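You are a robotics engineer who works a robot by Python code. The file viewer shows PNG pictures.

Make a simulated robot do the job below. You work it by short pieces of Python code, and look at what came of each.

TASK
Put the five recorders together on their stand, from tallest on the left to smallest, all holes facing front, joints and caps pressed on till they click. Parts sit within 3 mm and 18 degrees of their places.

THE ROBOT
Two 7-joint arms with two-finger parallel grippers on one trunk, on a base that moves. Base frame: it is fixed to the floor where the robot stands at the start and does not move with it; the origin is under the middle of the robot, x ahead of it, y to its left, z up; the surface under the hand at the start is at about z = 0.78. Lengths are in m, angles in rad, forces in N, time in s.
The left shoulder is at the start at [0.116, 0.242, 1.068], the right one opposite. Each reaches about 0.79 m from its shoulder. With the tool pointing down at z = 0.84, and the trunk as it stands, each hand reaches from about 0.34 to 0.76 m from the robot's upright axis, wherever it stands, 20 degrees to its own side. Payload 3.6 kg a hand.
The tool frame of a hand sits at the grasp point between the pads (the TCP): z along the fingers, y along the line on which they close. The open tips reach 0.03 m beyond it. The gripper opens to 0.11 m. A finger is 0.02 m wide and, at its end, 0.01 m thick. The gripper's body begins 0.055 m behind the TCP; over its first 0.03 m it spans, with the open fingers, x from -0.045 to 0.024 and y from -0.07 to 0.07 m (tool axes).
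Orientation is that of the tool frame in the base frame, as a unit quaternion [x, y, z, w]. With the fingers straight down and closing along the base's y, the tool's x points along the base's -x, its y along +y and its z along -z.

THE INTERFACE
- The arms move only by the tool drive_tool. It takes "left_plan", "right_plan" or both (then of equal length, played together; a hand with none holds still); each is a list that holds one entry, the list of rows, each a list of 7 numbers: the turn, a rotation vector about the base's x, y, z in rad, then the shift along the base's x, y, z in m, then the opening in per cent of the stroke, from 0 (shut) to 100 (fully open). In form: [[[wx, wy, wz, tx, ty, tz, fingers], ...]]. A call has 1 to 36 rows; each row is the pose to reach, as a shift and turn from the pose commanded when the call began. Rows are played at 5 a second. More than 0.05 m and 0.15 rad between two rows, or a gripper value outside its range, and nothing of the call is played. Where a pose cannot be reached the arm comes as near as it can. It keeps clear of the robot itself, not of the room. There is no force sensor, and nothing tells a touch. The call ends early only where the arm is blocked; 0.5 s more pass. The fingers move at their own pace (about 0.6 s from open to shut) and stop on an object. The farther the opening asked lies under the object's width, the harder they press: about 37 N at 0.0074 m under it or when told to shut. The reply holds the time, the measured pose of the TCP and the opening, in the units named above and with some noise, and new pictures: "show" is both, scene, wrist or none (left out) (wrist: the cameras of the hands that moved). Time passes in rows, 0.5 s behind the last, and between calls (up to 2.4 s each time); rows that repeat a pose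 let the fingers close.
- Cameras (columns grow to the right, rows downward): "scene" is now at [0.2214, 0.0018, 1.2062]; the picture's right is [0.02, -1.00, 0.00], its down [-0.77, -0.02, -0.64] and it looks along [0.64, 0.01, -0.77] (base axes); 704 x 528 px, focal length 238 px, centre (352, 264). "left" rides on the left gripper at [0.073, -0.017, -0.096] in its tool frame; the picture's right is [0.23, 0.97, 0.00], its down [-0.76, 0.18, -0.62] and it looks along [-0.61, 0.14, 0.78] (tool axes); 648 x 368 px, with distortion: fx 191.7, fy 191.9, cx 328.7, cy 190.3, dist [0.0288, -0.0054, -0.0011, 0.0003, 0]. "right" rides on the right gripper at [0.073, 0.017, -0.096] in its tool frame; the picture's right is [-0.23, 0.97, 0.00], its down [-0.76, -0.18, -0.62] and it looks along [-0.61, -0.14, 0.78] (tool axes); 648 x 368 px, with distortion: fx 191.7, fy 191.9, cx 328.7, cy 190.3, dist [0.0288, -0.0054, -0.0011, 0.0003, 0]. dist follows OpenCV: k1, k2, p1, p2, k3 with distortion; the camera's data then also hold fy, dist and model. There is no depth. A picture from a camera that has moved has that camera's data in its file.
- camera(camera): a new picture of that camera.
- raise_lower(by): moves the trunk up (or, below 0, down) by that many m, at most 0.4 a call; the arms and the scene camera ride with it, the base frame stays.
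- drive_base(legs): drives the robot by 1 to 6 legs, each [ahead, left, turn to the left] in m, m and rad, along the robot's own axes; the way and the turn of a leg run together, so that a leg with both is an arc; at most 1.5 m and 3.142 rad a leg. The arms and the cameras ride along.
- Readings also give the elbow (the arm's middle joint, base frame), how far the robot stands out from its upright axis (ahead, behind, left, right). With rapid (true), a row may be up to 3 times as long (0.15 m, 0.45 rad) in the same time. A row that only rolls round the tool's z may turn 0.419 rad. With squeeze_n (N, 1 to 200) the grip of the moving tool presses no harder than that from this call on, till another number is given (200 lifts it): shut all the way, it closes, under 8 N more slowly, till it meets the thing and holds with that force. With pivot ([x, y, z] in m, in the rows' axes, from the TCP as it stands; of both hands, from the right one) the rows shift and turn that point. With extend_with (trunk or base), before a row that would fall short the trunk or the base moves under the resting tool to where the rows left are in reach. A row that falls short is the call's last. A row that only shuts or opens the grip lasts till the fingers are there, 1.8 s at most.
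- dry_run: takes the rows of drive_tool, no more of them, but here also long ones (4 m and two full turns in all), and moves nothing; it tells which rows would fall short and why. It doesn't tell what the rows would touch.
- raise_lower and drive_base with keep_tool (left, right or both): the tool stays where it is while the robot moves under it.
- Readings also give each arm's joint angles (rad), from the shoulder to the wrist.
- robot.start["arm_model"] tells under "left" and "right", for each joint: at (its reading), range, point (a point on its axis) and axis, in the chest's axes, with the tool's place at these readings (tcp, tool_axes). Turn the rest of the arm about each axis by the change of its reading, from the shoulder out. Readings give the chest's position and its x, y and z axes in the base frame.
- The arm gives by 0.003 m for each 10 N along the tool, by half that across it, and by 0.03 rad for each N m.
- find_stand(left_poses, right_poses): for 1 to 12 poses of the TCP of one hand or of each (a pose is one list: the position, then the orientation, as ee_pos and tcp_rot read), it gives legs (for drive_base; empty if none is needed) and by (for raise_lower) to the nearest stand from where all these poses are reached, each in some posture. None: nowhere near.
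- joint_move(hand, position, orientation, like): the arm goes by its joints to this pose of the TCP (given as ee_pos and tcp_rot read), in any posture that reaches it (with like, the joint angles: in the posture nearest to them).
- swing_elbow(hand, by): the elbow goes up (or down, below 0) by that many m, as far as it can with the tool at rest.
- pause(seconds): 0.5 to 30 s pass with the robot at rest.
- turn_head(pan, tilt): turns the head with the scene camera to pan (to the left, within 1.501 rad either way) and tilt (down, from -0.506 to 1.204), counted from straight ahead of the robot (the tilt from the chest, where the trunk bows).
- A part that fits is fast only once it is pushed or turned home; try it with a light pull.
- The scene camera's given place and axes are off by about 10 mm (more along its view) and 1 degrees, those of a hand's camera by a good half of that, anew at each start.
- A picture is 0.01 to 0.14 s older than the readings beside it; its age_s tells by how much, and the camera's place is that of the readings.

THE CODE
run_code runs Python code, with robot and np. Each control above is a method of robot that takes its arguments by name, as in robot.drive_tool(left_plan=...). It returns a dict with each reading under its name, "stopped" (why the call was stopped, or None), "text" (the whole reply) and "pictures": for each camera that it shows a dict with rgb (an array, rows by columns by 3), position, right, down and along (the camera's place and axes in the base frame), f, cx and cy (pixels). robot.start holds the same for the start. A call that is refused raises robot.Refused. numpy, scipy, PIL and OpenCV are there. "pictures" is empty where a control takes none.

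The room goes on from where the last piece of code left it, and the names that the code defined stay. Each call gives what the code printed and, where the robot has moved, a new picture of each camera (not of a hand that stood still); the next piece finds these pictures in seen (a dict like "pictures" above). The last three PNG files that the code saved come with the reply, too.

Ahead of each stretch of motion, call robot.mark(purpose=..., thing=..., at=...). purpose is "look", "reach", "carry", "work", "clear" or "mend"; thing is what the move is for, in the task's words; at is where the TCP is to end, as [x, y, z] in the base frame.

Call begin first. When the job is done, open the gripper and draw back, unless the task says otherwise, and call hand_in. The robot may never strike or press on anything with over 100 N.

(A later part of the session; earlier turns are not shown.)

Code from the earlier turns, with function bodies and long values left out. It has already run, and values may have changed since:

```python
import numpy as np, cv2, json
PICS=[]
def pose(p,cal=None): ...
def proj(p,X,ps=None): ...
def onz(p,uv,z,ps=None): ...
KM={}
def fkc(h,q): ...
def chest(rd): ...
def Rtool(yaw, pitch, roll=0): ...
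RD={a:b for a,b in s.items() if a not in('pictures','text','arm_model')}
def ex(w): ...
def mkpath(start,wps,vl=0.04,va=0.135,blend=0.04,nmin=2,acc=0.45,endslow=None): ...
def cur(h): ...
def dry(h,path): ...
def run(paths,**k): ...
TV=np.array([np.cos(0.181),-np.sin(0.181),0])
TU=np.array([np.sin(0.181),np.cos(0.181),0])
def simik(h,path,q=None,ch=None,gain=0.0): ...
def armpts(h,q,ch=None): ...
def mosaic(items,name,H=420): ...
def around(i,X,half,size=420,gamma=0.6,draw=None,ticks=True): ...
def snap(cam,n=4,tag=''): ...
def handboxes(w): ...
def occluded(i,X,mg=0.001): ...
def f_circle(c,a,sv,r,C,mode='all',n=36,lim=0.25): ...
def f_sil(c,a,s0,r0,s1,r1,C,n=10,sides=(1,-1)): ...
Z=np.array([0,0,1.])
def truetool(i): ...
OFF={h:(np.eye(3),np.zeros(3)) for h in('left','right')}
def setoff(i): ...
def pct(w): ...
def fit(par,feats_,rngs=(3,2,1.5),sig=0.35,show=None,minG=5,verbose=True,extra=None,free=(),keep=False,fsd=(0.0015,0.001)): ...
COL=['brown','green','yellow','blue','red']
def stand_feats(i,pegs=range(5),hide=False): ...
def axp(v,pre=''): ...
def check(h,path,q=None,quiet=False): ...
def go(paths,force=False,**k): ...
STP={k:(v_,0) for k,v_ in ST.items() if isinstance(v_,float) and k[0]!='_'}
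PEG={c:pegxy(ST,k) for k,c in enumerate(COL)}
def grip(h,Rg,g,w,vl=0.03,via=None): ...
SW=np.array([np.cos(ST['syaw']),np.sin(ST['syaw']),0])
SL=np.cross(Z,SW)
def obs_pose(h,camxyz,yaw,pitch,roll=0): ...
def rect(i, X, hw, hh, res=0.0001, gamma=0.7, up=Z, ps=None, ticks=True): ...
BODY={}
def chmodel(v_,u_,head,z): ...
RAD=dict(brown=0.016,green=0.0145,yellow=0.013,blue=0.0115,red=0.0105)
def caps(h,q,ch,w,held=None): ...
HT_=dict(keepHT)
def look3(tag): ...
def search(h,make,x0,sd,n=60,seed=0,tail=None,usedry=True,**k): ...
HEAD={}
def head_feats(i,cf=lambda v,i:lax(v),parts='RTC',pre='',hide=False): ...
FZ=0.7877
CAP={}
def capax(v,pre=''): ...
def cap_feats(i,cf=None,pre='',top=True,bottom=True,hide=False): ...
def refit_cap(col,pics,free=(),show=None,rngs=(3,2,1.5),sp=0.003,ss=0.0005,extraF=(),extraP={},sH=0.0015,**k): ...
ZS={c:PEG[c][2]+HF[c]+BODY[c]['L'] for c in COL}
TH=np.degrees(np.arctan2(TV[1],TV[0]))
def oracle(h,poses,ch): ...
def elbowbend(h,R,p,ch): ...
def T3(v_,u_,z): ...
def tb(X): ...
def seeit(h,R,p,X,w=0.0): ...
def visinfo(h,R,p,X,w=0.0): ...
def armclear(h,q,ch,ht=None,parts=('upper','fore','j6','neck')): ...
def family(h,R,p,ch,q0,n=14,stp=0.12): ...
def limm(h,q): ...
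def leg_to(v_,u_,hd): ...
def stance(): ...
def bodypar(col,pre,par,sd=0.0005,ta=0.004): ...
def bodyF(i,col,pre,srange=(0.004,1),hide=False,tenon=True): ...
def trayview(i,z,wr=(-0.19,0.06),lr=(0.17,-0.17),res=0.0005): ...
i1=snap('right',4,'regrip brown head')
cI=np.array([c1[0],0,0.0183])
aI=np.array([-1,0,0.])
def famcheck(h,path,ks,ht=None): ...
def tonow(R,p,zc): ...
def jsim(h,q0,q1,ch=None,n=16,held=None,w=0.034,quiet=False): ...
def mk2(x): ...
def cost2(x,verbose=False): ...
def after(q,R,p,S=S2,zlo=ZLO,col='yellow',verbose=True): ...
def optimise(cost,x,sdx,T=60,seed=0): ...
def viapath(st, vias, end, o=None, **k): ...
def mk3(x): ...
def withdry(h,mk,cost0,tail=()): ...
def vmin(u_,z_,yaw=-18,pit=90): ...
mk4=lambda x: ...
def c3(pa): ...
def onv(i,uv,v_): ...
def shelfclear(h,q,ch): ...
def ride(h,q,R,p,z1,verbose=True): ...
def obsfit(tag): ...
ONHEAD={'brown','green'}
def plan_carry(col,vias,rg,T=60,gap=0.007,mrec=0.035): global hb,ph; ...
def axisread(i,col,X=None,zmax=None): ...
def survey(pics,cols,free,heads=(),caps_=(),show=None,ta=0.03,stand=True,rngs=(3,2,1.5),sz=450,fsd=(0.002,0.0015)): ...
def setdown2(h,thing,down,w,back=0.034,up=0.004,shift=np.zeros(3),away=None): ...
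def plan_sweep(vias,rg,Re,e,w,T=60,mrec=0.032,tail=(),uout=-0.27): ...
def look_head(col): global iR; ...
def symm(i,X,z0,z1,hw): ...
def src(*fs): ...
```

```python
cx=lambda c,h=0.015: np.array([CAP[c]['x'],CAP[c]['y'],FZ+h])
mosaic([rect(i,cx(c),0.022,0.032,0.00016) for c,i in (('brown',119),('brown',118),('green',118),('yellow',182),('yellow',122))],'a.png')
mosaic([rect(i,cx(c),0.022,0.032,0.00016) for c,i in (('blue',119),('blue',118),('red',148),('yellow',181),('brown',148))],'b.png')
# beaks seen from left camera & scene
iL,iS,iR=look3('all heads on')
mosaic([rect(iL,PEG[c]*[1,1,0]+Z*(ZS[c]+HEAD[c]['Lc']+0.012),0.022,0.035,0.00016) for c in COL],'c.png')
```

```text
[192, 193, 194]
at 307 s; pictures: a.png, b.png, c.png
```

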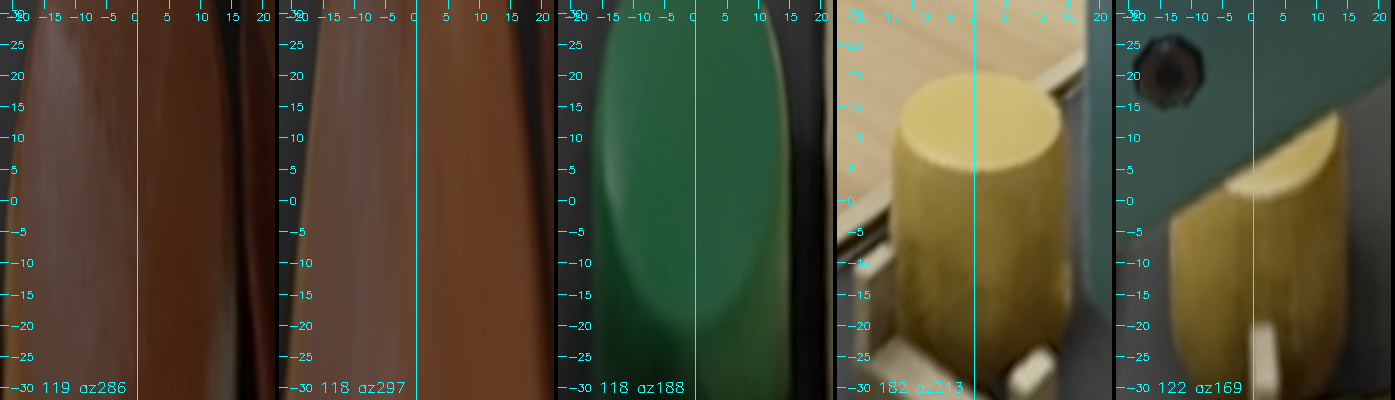

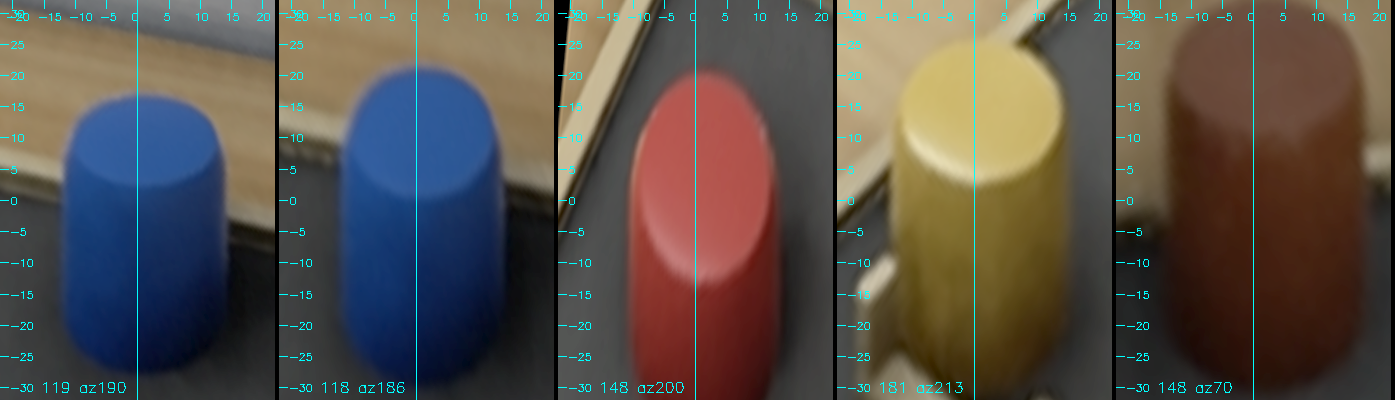

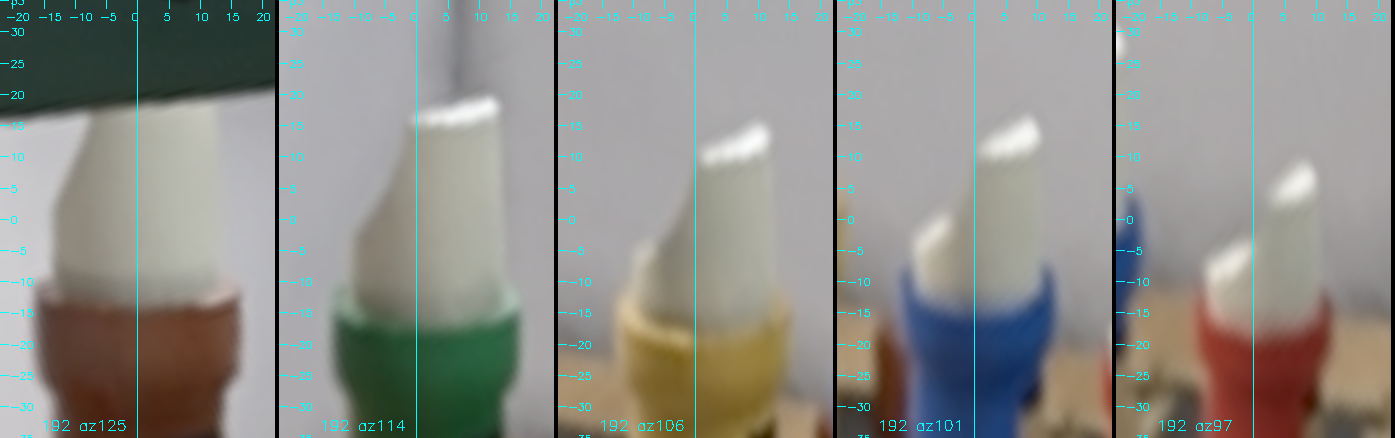

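```python
q=np.array(RD['right_joint angles']); p,R,pts,axs=fkc('right',q); ch=chest(RD)
print(np.round(pts,3),np.round(p,3)); print('upper',np.linalg.norm(pts[3]-pts[1]),'fore',np.linalg.norm(pts[5]-pts[3]),'wrist-tcp',np.linalg.norm(p-pts[5]),np.round(R.T@(pts[5]-p),3),np.round(R.T@(pts[6]-p),3)); print(np.round(KM['right']['rng'],2))
print('shoulder',tb(ch[0]@pts[1]+ch[1]),RD['trunk travel left (down, up)'],RD['stands out'],RD['head pan, tilt'])
print('scene cam',tb(pose(PICS[iS])[1]),'left cam',tb(pose(PICS[iL])[1]), 'left q',RD['left_joint angles'],tb(np.array(RD['left_elbow'])))
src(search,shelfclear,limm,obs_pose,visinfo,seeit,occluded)
```

```text
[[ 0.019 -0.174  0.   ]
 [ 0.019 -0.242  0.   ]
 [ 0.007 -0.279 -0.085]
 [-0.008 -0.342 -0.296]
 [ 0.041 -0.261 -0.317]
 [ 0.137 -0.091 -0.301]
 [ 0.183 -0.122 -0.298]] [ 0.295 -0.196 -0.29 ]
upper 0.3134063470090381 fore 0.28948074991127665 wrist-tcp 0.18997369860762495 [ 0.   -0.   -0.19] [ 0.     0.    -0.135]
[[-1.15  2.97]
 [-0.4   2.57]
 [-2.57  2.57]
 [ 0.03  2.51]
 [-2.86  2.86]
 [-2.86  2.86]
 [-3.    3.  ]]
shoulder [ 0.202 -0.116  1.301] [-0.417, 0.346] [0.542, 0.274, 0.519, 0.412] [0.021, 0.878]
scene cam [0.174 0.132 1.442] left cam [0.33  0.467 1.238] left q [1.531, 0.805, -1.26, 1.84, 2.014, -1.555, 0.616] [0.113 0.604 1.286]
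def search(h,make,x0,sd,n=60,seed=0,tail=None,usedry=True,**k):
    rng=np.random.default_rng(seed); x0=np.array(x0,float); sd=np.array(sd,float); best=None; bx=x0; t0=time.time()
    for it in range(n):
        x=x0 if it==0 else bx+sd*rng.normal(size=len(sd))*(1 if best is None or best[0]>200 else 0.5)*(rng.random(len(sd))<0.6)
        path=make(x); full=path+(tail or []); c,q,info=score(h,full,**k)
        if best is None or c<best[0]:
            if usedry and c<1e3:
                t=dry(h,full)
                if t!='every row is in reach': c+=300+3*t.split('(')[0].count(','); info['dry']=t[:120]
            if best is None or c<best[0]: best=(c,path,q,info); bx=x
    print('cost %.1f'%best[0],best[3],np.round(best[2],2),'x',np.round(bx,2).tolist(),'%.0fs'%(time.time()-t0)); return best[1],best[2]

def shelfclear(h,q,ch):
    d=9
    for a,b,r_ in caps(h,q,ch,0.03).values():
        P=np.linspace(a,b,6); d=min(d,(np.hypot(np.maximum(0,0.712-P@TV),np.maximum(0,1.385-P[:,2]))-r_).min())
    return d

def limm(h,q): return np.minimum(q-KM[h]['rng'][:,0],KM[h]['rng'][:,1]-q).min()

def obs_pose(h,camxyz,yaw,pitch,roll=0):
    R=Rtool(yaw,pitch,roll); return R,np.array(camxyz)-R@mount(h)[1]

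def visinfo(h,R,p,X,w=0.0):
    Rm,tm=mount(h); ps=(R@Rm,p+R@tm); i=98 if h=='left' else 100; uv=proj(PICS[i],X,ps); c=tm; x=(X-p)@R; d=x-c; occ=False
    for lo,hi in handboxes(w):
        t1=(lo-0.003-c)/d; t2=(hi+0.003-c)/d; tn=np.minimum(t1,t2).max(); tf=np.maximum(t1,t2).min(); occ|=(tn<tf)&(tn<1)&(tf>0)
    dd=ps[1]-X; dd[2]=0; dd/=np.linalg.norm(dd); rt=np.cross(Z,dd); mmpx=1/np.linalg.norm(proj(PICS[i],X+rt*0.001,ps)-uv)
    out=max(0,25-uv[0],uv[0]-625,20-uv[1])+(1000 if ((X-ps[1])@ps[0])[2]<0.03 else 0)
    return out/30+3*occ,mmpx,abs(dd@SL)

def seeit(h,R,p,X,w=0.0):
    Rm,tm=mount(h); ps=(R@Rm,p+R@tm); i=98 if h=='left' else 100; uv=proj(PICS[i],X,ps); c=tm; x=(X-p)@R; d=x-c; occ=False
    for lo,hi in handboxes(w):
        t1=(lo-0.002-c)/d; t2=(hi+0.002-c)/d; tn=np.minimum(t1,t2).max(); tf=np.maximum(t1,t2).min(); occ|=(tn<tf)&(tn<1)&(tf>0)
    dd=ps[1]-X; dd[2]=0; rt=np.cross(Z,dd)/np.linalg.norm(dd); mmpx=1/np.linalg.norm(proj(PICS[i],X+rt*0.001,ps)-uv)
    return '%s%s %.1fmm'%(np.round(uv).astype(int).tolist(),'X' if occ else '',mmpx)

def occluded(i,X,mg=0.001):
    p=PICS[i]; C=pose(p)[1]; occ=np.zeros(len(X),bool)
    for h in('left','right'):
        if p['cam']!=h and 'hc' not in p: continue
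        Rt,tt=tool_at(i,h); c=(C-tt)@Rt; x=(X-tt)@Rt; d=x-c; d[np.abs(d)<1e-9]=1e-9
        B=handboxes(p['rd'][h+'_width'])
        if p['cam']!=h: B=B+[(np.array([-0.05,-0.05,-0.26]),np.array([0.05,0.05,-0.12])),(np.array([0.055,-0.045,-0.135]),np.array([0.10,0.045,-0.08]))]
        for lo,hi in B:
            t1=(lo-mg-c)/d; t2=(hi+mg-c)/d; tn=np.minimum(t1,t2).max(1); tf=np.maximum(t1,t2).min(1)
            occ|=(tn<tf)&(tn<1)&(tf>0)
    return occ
at 307 s; pictures: none, as the robot has not moved
```

```python
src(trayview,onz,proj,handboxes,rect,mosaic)
def topview(i,v0,u0,hv,hu,z,s=0.00025):
    vs=np.arange(hv,-hv,-s); us=np.arange(hu,-hu,-s); V,U=np.meshgrid(vs+v0,us+u0,indexing='ij')
    X=V.ravel()[:,None]*TV+U.ravel()[:,None]*TU+Z*z; uv=proj(PICS[i],X).reshape(*V.shape,2).astype(np.float32)
    im=cv2.remap(PICS[i]['rgb'],uv[...,0],uv[...,1],cv2.INTER_CUBIC); im=(255*(im/255.)**0.7).astype(np.uint8)
    for t in np.arange(np.ceil((v0-hv)*100),(v0+hv)*100):
        y=int((v0+hv-t/100)/s); cv2.line(im,(0,y),(8,y),(0,255,255)); 
        if t%2==0: cv2.putText(im,'%d'%t,(10,y+4),0,0.35,(0,255,255))
    for t in np.arange(np.ceil((u0-hu)*100),(u0+hu)*100):
        x=int((u0+hu-t/100)/s); cv2.line(im,(x,0),(x,8),(0,255,255))
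        if t%2==0: cv2.putText(im,'%d'%t,(x-10,20),0,0.35,(0,255,255))
    cv2.putText(im,str(i),(30,im.shape[0]-8),0,0.5,(0,255,255)); return im
mosaic([topview(i,0.61,-0.09,0.06,0.05,0.80) for i in(181,182,122)],'a.png')
mosaic([topview(i,0.66,-0.35,0.07,0.05,0.80) for i in(118,119,148)],'b.png')
```

```text
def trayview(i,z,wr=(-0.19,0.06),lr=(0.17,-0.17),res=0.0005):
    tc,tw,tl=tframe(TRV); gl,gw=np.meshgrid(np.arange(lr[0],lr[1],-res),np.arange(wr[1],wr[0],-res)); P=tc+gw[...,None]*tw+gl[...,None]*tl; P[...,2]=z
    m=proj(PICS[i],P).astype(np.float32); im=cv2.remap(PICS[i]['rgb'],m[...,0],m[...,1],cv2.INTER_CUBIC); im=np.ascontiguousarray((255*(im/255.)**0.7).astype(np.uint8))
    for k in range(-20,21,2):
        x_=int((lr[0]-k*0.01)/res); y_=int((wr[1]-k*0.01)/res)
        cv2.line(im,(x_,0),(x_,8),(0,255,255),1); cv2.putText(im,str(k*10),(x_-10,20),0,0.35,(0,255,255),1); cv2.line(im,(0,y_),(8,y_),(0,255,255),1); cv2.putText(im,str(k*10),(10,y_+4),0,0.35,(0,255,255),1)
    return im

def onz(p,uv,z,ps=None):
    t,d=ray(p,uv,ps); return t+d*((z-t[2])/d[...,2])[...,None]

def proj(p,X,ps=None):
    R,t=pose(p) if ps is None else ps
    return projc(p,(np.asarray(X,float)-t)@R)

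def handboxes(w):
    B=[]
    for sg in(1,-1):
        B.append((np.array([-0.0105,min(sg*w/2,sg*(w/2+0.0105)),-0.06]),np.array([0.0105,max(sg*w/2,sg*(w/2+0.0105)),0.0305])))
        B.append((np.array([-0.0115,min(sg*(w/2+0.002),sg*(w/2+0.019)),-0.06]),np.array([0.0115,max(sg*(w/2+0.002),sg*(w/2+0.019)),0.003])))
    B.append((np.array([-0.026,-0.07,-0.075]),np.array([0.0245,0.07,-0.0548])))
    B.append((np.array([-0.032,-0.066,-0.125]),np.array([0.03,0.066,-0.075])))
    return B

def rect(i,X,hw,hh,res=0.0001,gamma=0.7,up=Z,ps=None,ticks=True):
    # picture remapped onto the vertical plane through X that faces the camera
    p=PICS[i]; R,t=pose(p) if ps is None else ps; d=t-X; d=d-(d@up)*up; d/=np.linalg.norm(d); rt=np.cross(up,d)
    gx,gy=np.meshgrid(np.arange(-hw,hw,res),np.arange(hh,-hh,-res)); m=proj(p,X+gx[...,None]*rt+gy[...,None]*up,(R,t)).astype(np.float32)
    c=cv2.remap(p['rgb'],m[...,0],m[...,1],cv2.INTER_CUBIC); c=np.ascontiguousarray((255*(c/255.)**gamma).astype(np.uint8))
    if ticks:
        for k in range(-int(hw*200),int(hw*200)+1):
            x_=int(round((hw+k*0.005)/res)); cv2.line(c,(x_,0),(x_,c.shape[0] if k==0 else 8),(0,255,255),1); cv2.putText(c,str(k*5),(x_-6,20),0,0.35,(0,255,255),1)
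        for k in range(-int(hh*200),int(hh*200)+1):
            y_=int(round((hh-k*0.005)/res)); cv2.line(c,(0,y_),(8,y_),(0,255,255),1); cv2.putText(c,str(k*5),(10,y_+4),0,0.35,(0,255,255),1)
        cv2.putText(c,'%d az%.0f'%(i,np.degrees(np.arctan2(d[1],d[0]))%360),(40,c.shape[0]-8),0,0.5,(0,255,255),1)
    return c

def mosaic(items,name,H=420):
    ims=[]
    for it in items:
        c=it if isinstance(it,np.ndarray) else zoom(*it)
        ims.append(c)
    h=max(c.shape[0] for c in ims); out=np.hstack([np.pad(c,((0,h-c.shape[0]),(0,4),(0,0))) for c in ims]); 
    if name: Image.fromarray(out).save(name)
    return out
at 307 s; pictures: a.png, b.png
```

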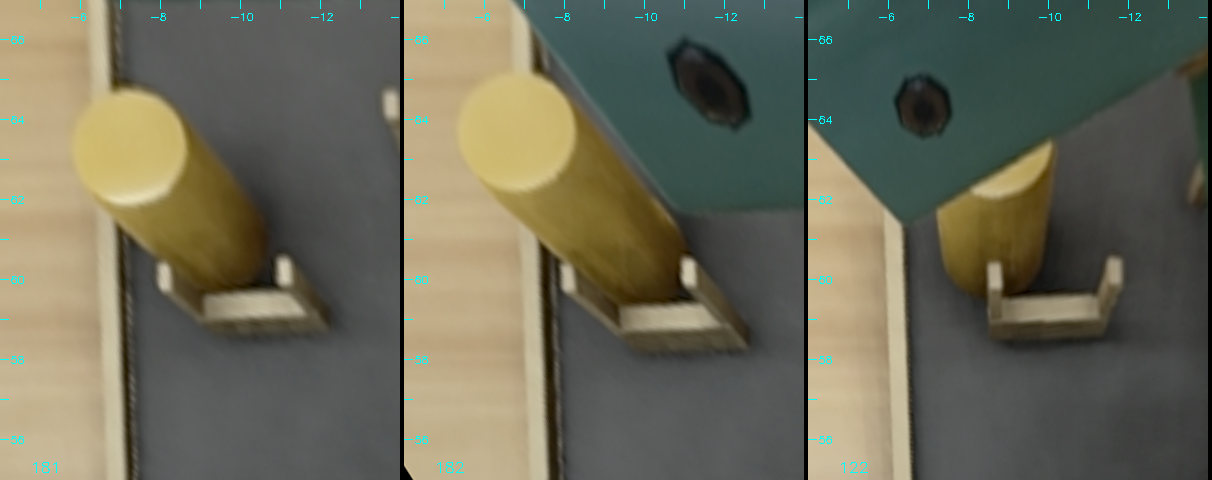

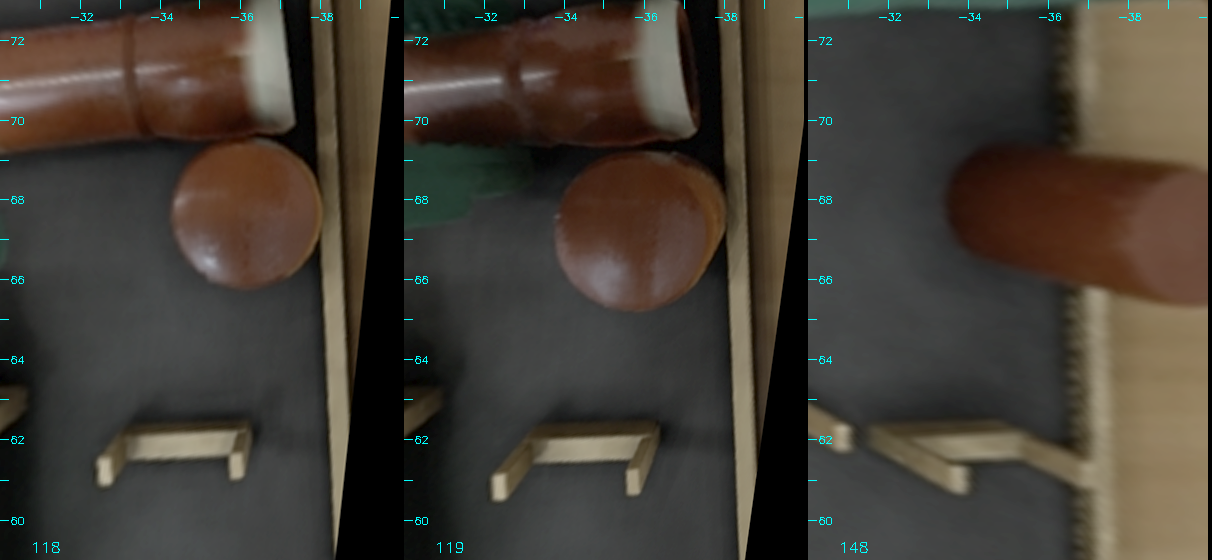

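```python
CAP['blue'].update(r=0.0123,H=0.027); CAP['red'].update(r=0.0108,H=0.0235)
HX={'brown':0.010,'green':0.009,'yellow':0.008,'blue':0.0075,'red':0.007}
PIT=30
def cap_in_tool(col,pit=PIT):
    dn=np.array([np.sin(np.radians(pit)),0,np.cos(np.radians(pit))]); return np.array([0.003,0,0.03])+dn*HX[col],-dn
def cap_grasp(col,yaw,pit=PIT):
    R=Rtool(TH+yaw,pit); c,a=cap_in_tool(col,pit); return R,np.array([CAP[col]['x'],CAP[col]['y'],FZ])-R@c
def collar(col): return np.array([PEG[col][0],PEG[col][1],ZS[col]+HEAD[col]['Lc']])+COFF[col][0]*SW+COFF[col][1]*SL
COFF={c:(0.,0.) for c in COL}
BK={c:HEAD[c]['L']-HEAD[c]['Lc'] for c in COL}
def cap_place(col,yaw,up=0,pit=PIT):
    R=Rtool(TH+yaw,pit); c,a=cap_in_tool(col,pit); return R,collar(col)+Z*up-R@c
S=stance()
for z in(S[3],1.2,1.13):
    ch=chest(RD) if z==S[3] else chmodel(S[0],S[1],TH+S[2],z); print('chest',z)
    for c in COL:
        a=''.join('%4s'%(('%.1f'%(elbowbend('right',*cap_grasp(c,y),ch) or 0)) if oracle('right',[cap_grasp(c,y)],ch) else '-') for y in(-45,-30,-15,0,15,30))
        b=''.join('%4s'%(('%.1f'%(elbowbend('right',*cap_place(c,y),ch) or 0)) if oracle('right',[cap_place(c,y),cap_place(c,y,BK[c]+0.02)],ch) else '-') for y in(-15,0,15,30,45,60,75,90))
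        print('  %-7s pick'%c,a,'  place',b)
```

```text
chest 1.3026
  brown   pick    -   -   -   -   -   -   place    - 1.6 1.7 1.8 1.8 1.8 1.8 1.7
  green   pick    -   -   -   -   -   -   place  0.0 1.9 2.0 2.1 2.1 2.1 2.1 2.0
  yellow  pick  1.5 1.6 1.7 1.7 1.7 1.6   place  0.0 2.2 2.3 2.3 2.3 2.3 2.3 2.2
  blue    pick    -   -   -   -   -   -   place  0.0 0.0 0.0   -   - 0.0 0.0 2.3
  red     pick    -   -   -   -   -   -   place    -   -   -   -   -   - 0.0 0.0
chest 1.2
  brown   pick  1.5 1.6 1.5 1.5   -   -   place    -   - 1.6 1.7 1.7 1.7 1.7 1.6
  green   pick    -   -   -   -   -   -   place  0.0 1.9 2.0 2.0 2.1 2.0 2.0 1.9
  yellow  pick  1.9 2.0 2.0 2.0 2.0 2.0   place  0.0 2.2 0.0 0.0 0.0 0.0 2.3 2.2
  blue    pick    -   -   -   -   -   -   place  0.0 0.0 0.0   -   -   - 0.0 0.0
  red     pick    -   -   -   -   -   -   place    -   -   -   -   -   -   - 0.0
chest 1.13
  brown   pick  1.8 1.8 1.7 1.7 1.6   -   place    -   -   -   - 1.7 1.7 1.6   -
  green   pick    - 1.5   -   -   -   -   place  0.0 0.0 1.9 2.0 2.0 2.0 2.0 1.9
  yellow  pick  2.1 0.0 0.0 0.0 0.0 0.0   place  0.0 0.0 0.0 0.0 0.0 0.0 0.0 2.2
  blue    pick    -   -   -   -   -   -   place  2.3 0.0 0.0   -   - 0.0 0.0 0.0
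  red     pick    -   -   -   -   -   -   place    -   -   -   -   -   -   -   -
at 307 s; pictures: scene
```

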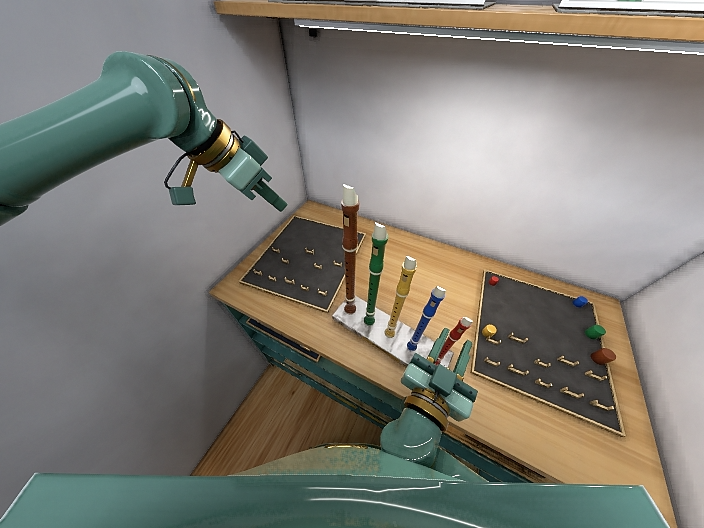

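```python
def wristd(R,p,ch): 
    sh=ch[0]@np.array([0.019,-0.242,0])+ch[1]; return np.linalg.norm(p-R[:,2]*0.19-sh)
def tab(ch,pit=30):
    for c in COL:
        a=' '.join('%.2f%s'%(wristd(*cap_grasp(c,y,pit),ch),'*' if oracle('right',[cap_grasp(c,y,pit)],ch) else ' ') for y in(-30,-15,0,15))
        b=' '.join('%.2f%s'%(wristd(*cap_place(c,y,0,pit),ch),'*' if oracle('right',[cap_place(c,y,0,pit),cap_place(c,y,BK[c]+0.02,pit)],ch) else ' ') for y in(-15,0,15,30,45,60,75,90))
        print('  %-7s pick'%c,a,'  place',b)
tab(chest(RD))
for s in((0.058,0.084,25.9,1.2),(0.08,0.03,20,1.25),(0.1,0.0,10,1.25),(0.1,0.08,0,1.25),(0.1,0.08,10,1.25)):
    print(s); tab(chmodel(s[0],s[1],TH+s[2],s[3]))
```

```text
brown   pick 0.53  0.53  0.54  0.56    place 0.49  0.47* 0.44* 0.43* 0.42* 0.41* 0.42* 0.44*
  green   pick 0.59  0.59  0.59  0.61    place 0.42* 0.40* 0.37* 0.36* 0.35* 0.35* 0.36* 0.38*
  yellow  pick 0.46* 0.45* 0.44* 0.44*   place 0.36* 0.33* 0.31* 0.29* 0.29* 0.29* 0.31* 0.33*
  blue    pick 0.66  0.66  0.66  0.68    place 0.30* 0.27* 0.25* 0.24  0.24  0.25* 0.27* 0.30*
  red     pick 0.62  0.61  0.60  0.60    place 0.25  0.23  0.21  0.21  0.22  0.23  0.25* 0.28*
(0.058, 0.084, 25.9, 1.2)
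  brown   pick 0.47* 0.47* 0.48* 0.50    place 0.51  0.48  0.46* 0.45* 0.44* 0.43* 0.44* 0.46*
  green   pick 0.53  0.53  0.54  0.55    place 0.43* 0.41* 0.39* 0.37* 0.36* 0.36* 0.37* 0.39*
  yellow  pick 0.38* 0.37* 0.36* 0.37*   place 0.36* 0.33* 0.31* 0.30* 0.29* 0.30* 0.31* 0.33*
  blue    pick 0.61  0.61  0.61  0.63    place 0.29* 0.26* 0.24* 0.23  0.23  0.24  0.26* 0.28*
  red     pick 0.56  0.55  0.54  0.54    place 0.22  0.20  0.18  0.18  0.19  0.20  0.23  0.25*
(0.08, 0.03, 20, 1.25)
  brown   pick 0.48* 0.48* 0.49  0.50    place 0.57  0.54  0.52  0.50  0.49  0.49  0.49  0.50 
  green   pick 0.55  0.54  0.55  0.56    place 0.49  0.47* 0.44* 0.43* 0.42* 0.42* 0.42* 0.44*
  yellow  pick 0.45* 0.43* 0.42* 0.42*   place 0.42* 0.40* 0.37* 0.36* 0.35* 0.35* 0.36* 0.38*
  blue    pick 0.63  0.62  0.63  0.64    place 0.36* 0.33* 0.31* 0.29* 0.29* 0.29* 0.31* 0.33*
  red     pick 0.61  0.60  0.59  0.59    place 0.30* 0.27* 0.25* 0.24  0.24  0.25* 0.27* 0.29*
(0.1, 0.0, 10, 1.25)
  brown   pick 0.49  0.49* 0.49  0.50    place 0.62  0.59  0.57  0.55  0.54  0.53  0.54  0.55 
  green   pick 0.55  0.55  0.55  0.56    place 0.54  0.52  0.49  0.48* 0.47* 0.46* 0.47* 0.49 
  yellow  pick 0.48* 0.46* 0.45* 0.44*   place 0.47* 0.45* 0.42* 0.41* 0.40* 0.40* 0.41* 0.42*
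  blue    pick 0.64  0.63  0.63  0.64    place 0.41* 0.38* 0.36* 0.34* 0.34* 0.34* 0.35* 0.37*
  red     pick 0.64  0.63  0.62  0.61    place 0.34* 0.32* 0.30* 0.29* 0.28* 0.29* 0.31* 0.33*
(0.1, 0.08, 0, 1.25)
  brown   pick 0.54  0.54  0.55  0.56    place 0.57  0.55  0.53  0.51  0.50  0.50  0.51  0.53 
  green   pick 0.60  0.60  0.61  0.62    place 0.50  0.48* 0.45* 0.44* 0.43* 0.44* 0.45* 0.47*
  yellow  pick 0.49* 0.47* 0.46* 0.46*   place 0.43* 0.41* 0.39* 0.38* 0.37* 0.38* 0.39* 0.41*
  blue    pick 0.69  0.68  0.69  0.70    place 0.37* 0.35* 0.33* 0.32* 0.32* 0.33* 0.35* 0.37*
  red     pick 0.66  0.65  0.64  0.64    place 0.32* 0.29* 0.28* 0.28* 0.28* 0.29* 0.32* 0.34*
(0.1, 0.08, 10, 1.25)
  brown   pick 0.51  0.51  0.52  0.53    place 0.55  0.52  0.50  0.48  0.47  0.47  0.48  0.49 
  green   pick 0.57  0.57  0.57  0.59    place 0.47* 0.45* 0.42* 0.41* 0.40* 0.40* 0.41* 0.43*
  yellow  pick 0.45* 0.44* 0.43* 0.43*   place 0.40* 0.38* 0.36* 0.34* 0.34* 0.34* 0.35* 0.37*
  blue    pick 0.65  0.65  0.65  0.66    place 0.34* 0.31* 0.29* 0.28* 0.28* 0.29* 0.31* 0.33*
  red     pick 0.62  0.61  0.60  0.60    place 0.28* 0.26* 0.24  0.24  0.24  0.25* 0.27* 0.30*
at 307 s; pictures: scene
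```

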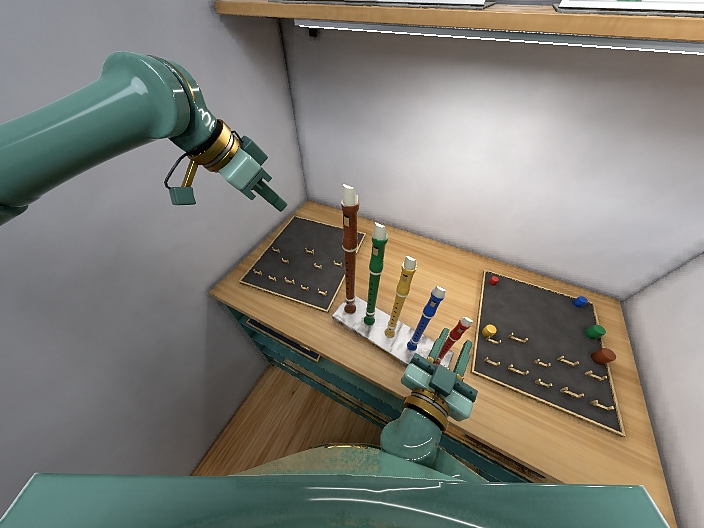

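```python
def headpar(col,pre,par,sd=0.0015,ta=0.012,at=None):
    H=HEAD[col]; T=PEG[col]*[1,1,0]+Z*ZS[col] if at is None else at
    par.update({pre+'x':(T[0],sd),pre+'y':(T[1],sd),pre+'z':(T[2],0.0005),pre+'ax':(0,ta),pre+'ay':(0,ta)}); par.update({pre+k:(H[k],0) for k in('rr','rt','rc','rb','Lc','Lr')})
def collars(pics,cols=COL,show=('a.png',600),parts={}):
    par={k:(STP[k][0],0) for k in STP}; F=[]
    for i in pics:
        if PICS[i]['cam']!='right': F+=stand_feats(i,[],True)
    for col in cols:
        b=col[:2]; bodypar(col,b,par,0.0004,0.008); headpar(col,'h'+b,par,0.003)
        for i in pics: F+=bodyF(i,col,b,tenon=False)+head_feats(i,lambda v,i,b=b:axp(v,'h'+b),parts.get(col,'RTC'),'h'+b)
    def ex_(v):
        out=[]
        for col in cols:
            c,a=axp(v,col[:2]); out+=list((c+a*BODY[col]['L']-axp(v,'h'+col[:2])[0])[:2]/0.0003)
        return np.array(out)
    v=fit(par,F,free=tuple(pics),keep=True,fsd=(0.004,0.002),verbose=False,rngs=(4,3,2,1.5),show=show,extra=ex_); o={}
    for col in cols:
        c,a=axp(v,'h'+col[:2]); T=c+a*HEAD[col]['Lc']; d=T-PEG[col]; d0=c-PEG[col]; o[col]=(d@SW,d@SL)
        print('%-7s socket w,l %5.1f %5.1f  collar %5.1f %5.1f dz %.1f'%(col,d0@SW*1000,d0@SL*1000,d@SW*1000,d@SL*1000,(c[2]-ZS[col])*1000),'tilt',np.round([a@SW*1000,a@SL*1000],1))
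    print(' pert',{i:[round(float(v['_%d_%d'%(i,k)])*1000,1) for k in range(6)] for i in pics}); return o
o=collars([192,193,194])
```

```text
brown   socket w,l   0.8   0.9  collar   1.7   1.1 dz 0.9 tilt [7.6 2.5]
green   socket w,l  -0.3   0.1  collar  -0.9   0.1 dz 0.2 tilt [-5.3 -0.3]
yellow  socket w,l   0.3  -1.3  collar  -0.3  -0.1 dz -1.7 tilt [-6.7 13. ]
blue    socket w,l   1.3  -0.3  collar   0.4  -0.6 dz 1.6 tilt [-12.2  -3.2]
red     socket w,l  -0.4   0.1  collar  -1.7   0.1 dz -0.9 tilt [-19.5  -0.3]
 pert {192: [-2.6, -2.1, -0.1, -0.8, 4.5, 1.7], 193: [-1.5, 2.3, 0.4, -1.6, -0.9, 3.7], 194: [-0.6, -0.6, -1.6, -0.6, -0.9, -2.7]}
at 307 s; pictures: a.png
```

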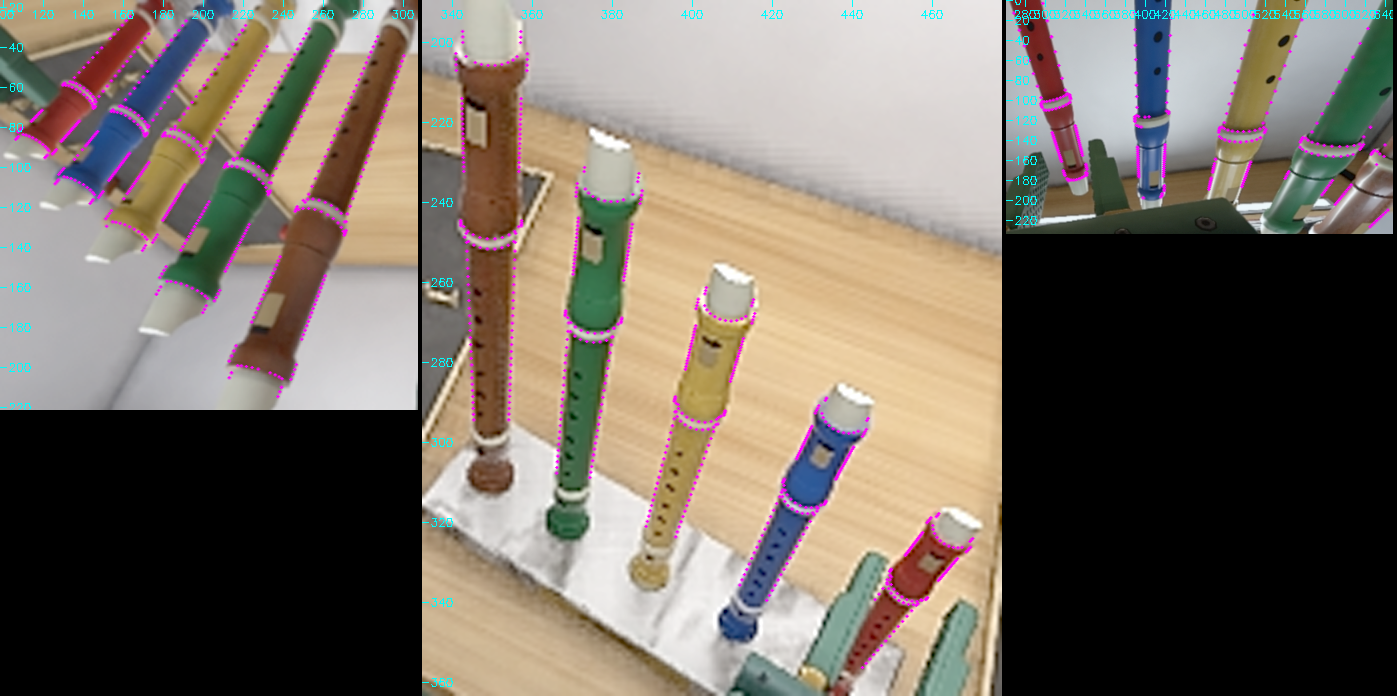

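```python
COFF.update(o); GONEC=set(); ONCAP=set()
def segd(P,a,b):
    ab=b-a; t=np.clip(((P-a)@ab)/(ab@ab+1e-12),0,1); return np.linalg.norm(P-a-t[:,None]*ab,axis=1)
def cyld(P,c,z0,z1,r):
    dh=np.maximum(np.hypot(P[:,0]-c[0],P[:,1]-c[1])-r,0); dz=np.maximum(np.maximum(P[:,2]-z1,z0-P[:,2]),0); return np.hypot(dh,dz)
def cscore(path,pick=None,place=None,held=None,q=None,ch=None,lq=None,verbose=False,free0=0,uel=-0.33):
    ch=chest(RD) if ch is None else ch; o=simik('right',path,q,ch); cost=0; mins={}; prof=[]
    LC=caps('left',np.array(RD['left_joint angles']) if lq is None else lq,ch,0.0); qp=np.array(RD['right_joint angles'] if q is None else q); dqm=0; ltot=0
    def note(k,d,m,wt=1.):
        nonlocal cost
        mins[k]=min(mins.get(k,9),d); cost+=wt*(max(0,m-d)/0.01)**2*3
    for n,((R,p,op),(qq,el,e)) in enumerate(zip(path,o)):
        w=2*CAP[held]['r'] if held else op*0.0011; hb=None
        if held: c,a=cap_in_tool(held,CPIT[held]); r=CAP[held]['r']; hb=(c+a*r*0.4,c+a*(CAP[held]['H']-r*0.4),r*1.08)
        C=caps('right',qq,ch,w,hb); rowmin=9
        for k,(a,b,r) in C.items():
            P=np.linspace(a,b,8 if k in('upper','fore') else 4); arm=k in('upper','fore'); fing=k[0] in'ft' and k!='fore' or k=='held'
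            for col in COL:
                if col==place and fing:
                    cc,aa=cap_in_tool(col,CPIT[col])
                    if np.linalg.norm((p+R@cc-collar(col))[:2])<(0.004 if held else 0.0045): continue
                d=cyld(P,PEG[col],0.78,PEG[col][2]+HT_[col],RAD[col]).min()-r; rowmin=min(rowmin,d)
                note('rec arm' if arm else 'rec hand',d,0.07 if arm else (0.010 if (col==place and fing) else 0.012 if n<free0 else 0.028))
            for col in COL:
                if col in GONEC or (col==pick and fing): continue
                note('caps',cyld(P,[CAP[col]['x'],CAP[col]['y']],0.78,FZ+CAP[col]['H'],CAP[col]['r']).min()-r,0.02)
            v_,u_=P@TV,P@TU
            note('wall '+('arm' if arm else 'hand'),min((u_+0.473).min(),(0.945-v_).min())-r,0.06 if arm else 0.03)
            note('shelf',(np.hypot(np.maximum(0,0.712-v_),np.maximum(0,1.385-P[:,2]))).min()-r,0.04)
            if not fing: note('table',P[:,2].min()-r-0.812,0.02)
            if k in('fore','j6','neck','body','cam','t1','t-1'):
                for kk in('neck','body','cam','t1','fore'): note('left',segd(P,LC[kk][0],LC[kk][1]).min()-r-LC[kk][2],0.04)
        prof.append(min(99,int(rowmin*1000))); note('lim',limm('right',qq)*0.1,0.02); cost+=1e5*max(0,e-5e-4)+30*max(0,qq[1]-1.55)
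        dq=np.abs(qq-qp).max(); dqm=max(dqm,dq); cost+=100*max(0,dq-0.26); ltot+=np.abs(qq-qp).sum(); qp=qq
    cost+=len(path)+0.4*ltot
    if verbose: print('cost %.1f n %d'%(cost,len(path)),{k:round(float(d),3) for k,d in mins.items()},'dq %.2f'%dqm,'q',np.round(qp,2),'elb',tb(o[-1][1]),'prof',prof)
    return cost
CPIT={c:30 for c in COL}
def tv(R): 
    z=R[:,2]; return round(np.degrees(np.arctan2(R[1,1],R[0,1]))-90-TH,1),round(np.degrees(np.arccos(-z[2])),1)
def viap(st,V,end,o,**k):
    return mkpath(st,[(Rtool(TH+a[3],a[4]),T3(*a[:3]),st[2] if (j==0 and k.get('hold1')) else o) for j,a in enumerate(V)]+list(end),blend=k.get('blend',0.035),endslow=k.get('endslow',0.35))
def showpath(path):
    for R,p,op in path: print(tb(p),tv(R),round(op))
def plan_reach(col,vias,rg,yaw,yr,w,up=0.045,T=60,dz=0,**k):
    st=cur('right'); x0=np.r_[np.ravel(vias),yaw].astype(float); rg=np.r_[np.ravel(rg),yr].astype(float)
    def mk(x):
        x=np.clip(x,x0-rg,x0+rg); R,p=cap_grasp(col,x[-1],CPIT[col]); return viap(st,x[:-1].reshape(-1,5),[(R,p+Z*(up+dz),pct(w))],pct(w),hold1=True)
    def cost(pa): return cscore(pa+([] if dz else [(pa[-1][0],pa[-1][1]-Z*up,pct(w))]),pick=col,**k)
    x=np.clip(optimise(withdry('right',mk,cost),x0,rg*0.6,T),x0-rg,x0+rg); pa=mk(x); tail=[] if dz else [(pa[-1][0],pa[-1][1]-Z*up,pct(w))]
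    cscore(pa+tail,pick=col,verbose=True,**k); print(dry('right',pa+tail)); GY[col]=x[-1]; showpath(pa); return pa
GY={}
print(tb(cur('right')[1]),tv(cur('right')[0]))
path=plan_reach('brown',[[0.41,-0.04,0.995,-10,88],[0.54,-0.22,0.92,-15,50]],[[0.015,0.03,0.02,10,10],[0.06,0.06,0.04,20,20]],-20,15,0.048,T=70,free0=3)
```

```text
[0.414 0.039 0.995] (np.float64(-7.5), np.float64(90.3))
opt 356 21.1 [0.397, -0.043, 0.939, -15.354, 80.026, 0.563, -0.089, 0.892, -24.531, 10.695, -45.557]
cost 21.1 n 18 {'rec arm': 0.07, 'caps': 0.038, 'wall arm': 0.06, 'shelf': 0.321, 'table': 0.03, 'left': 0.358, 'rec hand': 0.013, 'wall hand': 0.068, 'lim': 0.02} dq 0.23 q [ 0.01  0.89 -0.07  1.17  0.77 -1.04  1.3 ] elb [ 0.325 -0.325  1.103] prof [13, 13, 37, 51, 44, 29, 31, 49, 72, 90, 99, 99, 99, 99, 99, 99, 99, 99]
every row is in reach
[0.412 0.03  0.993] (np.float64(-8.3), np.float64(89.2)) 30
[0.407 0.005 0.987] (np.float64(-10.7), np.float64(86.0)) 30
[ 0.402 -0.031  0.977] (np.float64(-14.2), np.float64(80.9)) 30
[ 0.418 -0.058  0.965] (np.float64(-16.5), np.float64(73.8)) 32
[ 0.442 -0.075  0.952] (np.float64(-17.8), np.float64(66.4)) 34
[ 0.466 -0.092  0.94 ] (np.float64(-19.2), np.float64(59.1)) 36
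[ 0.491 -0.109  0.928] (np.float64(-20.6), np.float64(51.7)) 38
[ 0.515 -0.126  0.916] (np.float64(-22.0), np.float64(44.3)) 40
[ 0.54  -0.144  0.904] (np.float64(-23.3), np.float64(37.0)) 42
[ 0.565 -0.169  0.893] (np.float64(-24.9), np.float64(31.1)) 44
[ 0.585 -0.201  0.888] (np.float64(-26.7), np.float64(30.0)) 44
[ 0.603 -0.235  0.884] (np.float64(-28.5), np.float64(30.0)) 44
[ 0.621 -0.269  0.88 ] (np.float64(-30.3), np.float64(30.0)) 44
[ 0.639 -0.303  0.876] (np.float64(-32.1), np.float64(30.0)) 44
[ 0.655 -0.332  0.873] (np.float64(-33.7), np.float64(30.0)) 44
[ 0.665 -0.35   0.871] (np.float64(-34.7), np.float64(30.0)) 44
[ 0.668 -0.357  0.87 ] (np.float64(-35.0), np.float64(30.0)) 44
at 307 s; pictures: scene
```

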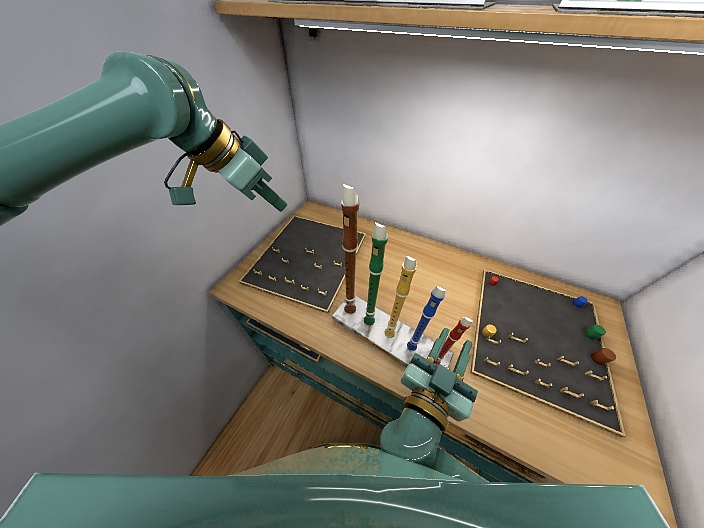

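```python
def look_cap(col):
    global iR
    iR=snap('right',4,'pre %s cap'%col); C0=dict(CAP[col]); setoff(iR)
    refit_cap(col,[iR],rngs=(7,4,2.5,1.5),sp=0.003,ss=0.001,sH=0.002,show=('a.png',500,[iR])); print('moved by',np.round([(CAP[col][k]-C0[k])*1000 for k in 'xyHr'],1))
    mosaic([rect(iR,cx(col),0.024,0.035,0.00012)],'b.png')
Rg,pg=cap_grasp('brown',GY['brown'])
robot.mark(purpose='reach',thing='brown cap',at=[float(a) for a in pg])
go({'right':path}); look_cap('brown')
```

```text
right n 17 wall {'elbow': 0.057, 'wrist': 0.116, 'j6': 0.184, 'cam': 0.15} zmin 0.883 ikerr 0.0001 lim 0.20 qend [-0.08  0.98  0.01  1.34  0.87 -1.17  1.38] elb [ 0.251 -0.398  1.124]
right at [ 0.5917 -0.4725  0.8731] err mm [-1.3 -1.3  2.9] mrad [ 2.5  4.2 -1.8] w 0.0484 q [-0.082, 0.984, -0.002, 1.337, 0.88, -1.171, 1.381] elb [0.2513, -0.3993, 1.1268] t 311.1
off right [-1.3 -1.3  2.9] [ 2.5  4.2 -1.8]
x=0.5993(0.3) y=-0.4819(0.4) z=0.7877(0.4) H=0.0379(0.3) r=0.0162(0.1)
 res {195: (46, 0.15)}
moved by [-2.4 -1.9  0.9  0. ]
at 311 s; pictures: scene, right, a.png, b.png
```

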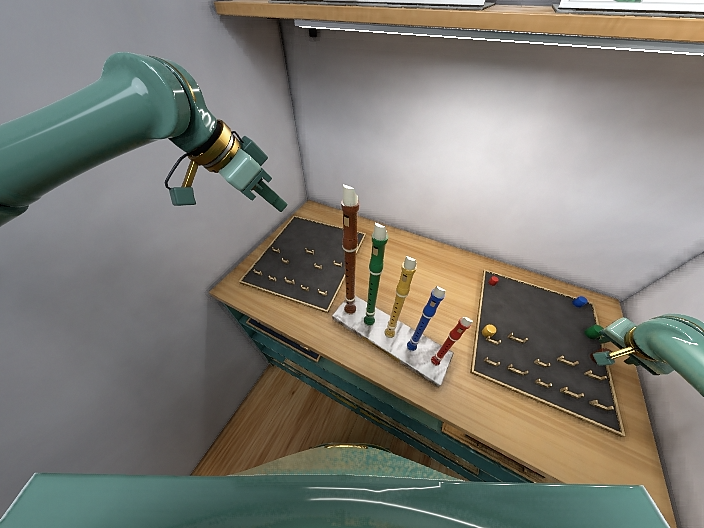

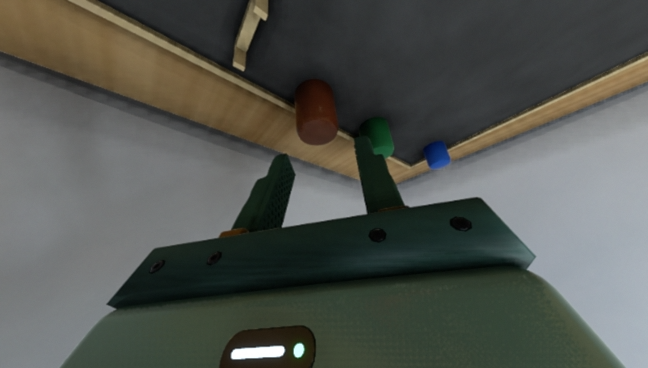

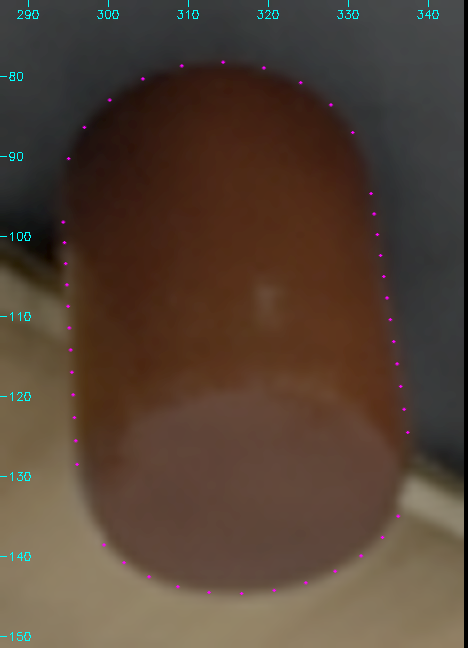

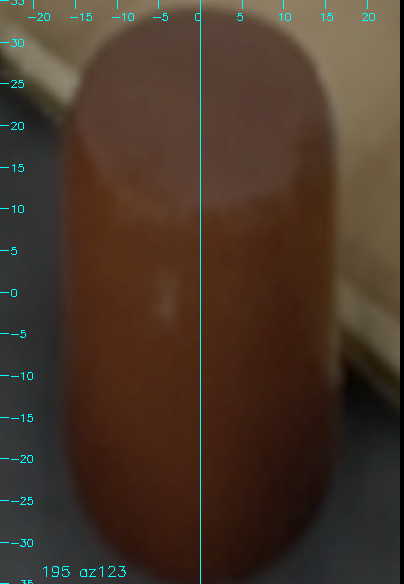

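```python
def inhand_cap(col,i,c0,a0,show=None,ps=0.001):
    v=CAP[col]; par=dict(x=(c0[0],ps),y=(0,0.0005),z=(c0[2],ps),ay=(0,0.01),ap=(0,0.015),H=(v['H'],0.0003),r=(v['r'],0.0001))
    def loc(v):
        a=ex(np.array([0,v['ap'],0]))@a0+np.array([0,v['ay'],0]); return np.array([v['x'],v['y'],v['z']]),a/np.linalg.norm(a)
    def cf(v,i):
        Rt,tt=truetool(i); c,a=loc(v); return tt+Rt@c,Rt@a
    return loc(fit(par,[(a,b,dict(o,mg=0.0003)) for a,b,o in cap_feats(i,cf)],show=show))
def grip_cap(col,w,offs=0.5):
    global cI,aI,i1
    OFF['right']=(np.eye(3),OFF['right'][1]*offs); Rg,pg=cap_grasp(col,GY[col],CPIT[col])
    grip('right',Rg,pg,w,vl=0.02); GONEC.add(col); r=CAP[col]['r']; print('width',RD['right_width']); assert 2*r-0.005<RD['right_width']<2*r+0.002
    i1=snap('right',4,'grip %s cap'%col); Rt,tt=truetool(i1); c0=Rt.T@(np.array([CAP[col]['x'],CAP[col]['y'],FZ])-tt); a0=Rt.T@Z; print('expected',np.round(c0,4),np.round(a0,3),'nominal',np.round(cap_in_tool(col,CPIT[col])[0],4))
    a0[1]=0; a0/=np.linalg.norm(a0); cI,aI=inhand_cap(col,i1,c0,a0,show=('a.png',500,[i1])); print(np.round(cI,4),np.round(aI,3))
grip_cap('brown',0.048)
```

```text
right n 7 wall {'elbow': 0.063, 'wrist': 0.114, 'j6': 0.184, 'cam': 0.148} zmin 0.84 ikerr 0.0001 lim 1.08 qend [ 0.01  0.9  -0.08  1.17  0.77 -1.03  1.3 ] elb [ 0.261 -0.378  1.105]
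right at [ 0.5904 -0.4721  0.8238] err mm [-0.9  0.3  0.1] mrad [ 2.8 -4.9 -4. ] w 0.0313 q [0.003, 0.894, -0.073, 1.169, 0.771, -1.025, 1.302] elb [0.2606, -0.3815, 1.1055] t 313.2
width 0.0313
expected [ 0.0067 -0.0006  0.0379] [-0.501  0.006 -0.865] nominal [0.008  0.     0.0387]
x=0.0076(0.6) y=-0.0004(0.3) z=0.0384(0.7) ay=-0.0004(9.5) ap=-0.0002(14.3) H=0.0378(0.3) r=0.0162(0.1)
 res {196: (11, 0.11)}
[ 0.0076 -0.0004  0.0384] [-0.501 -0.    -0.865]
at 313 s; pictures: scene, right, a.png
```

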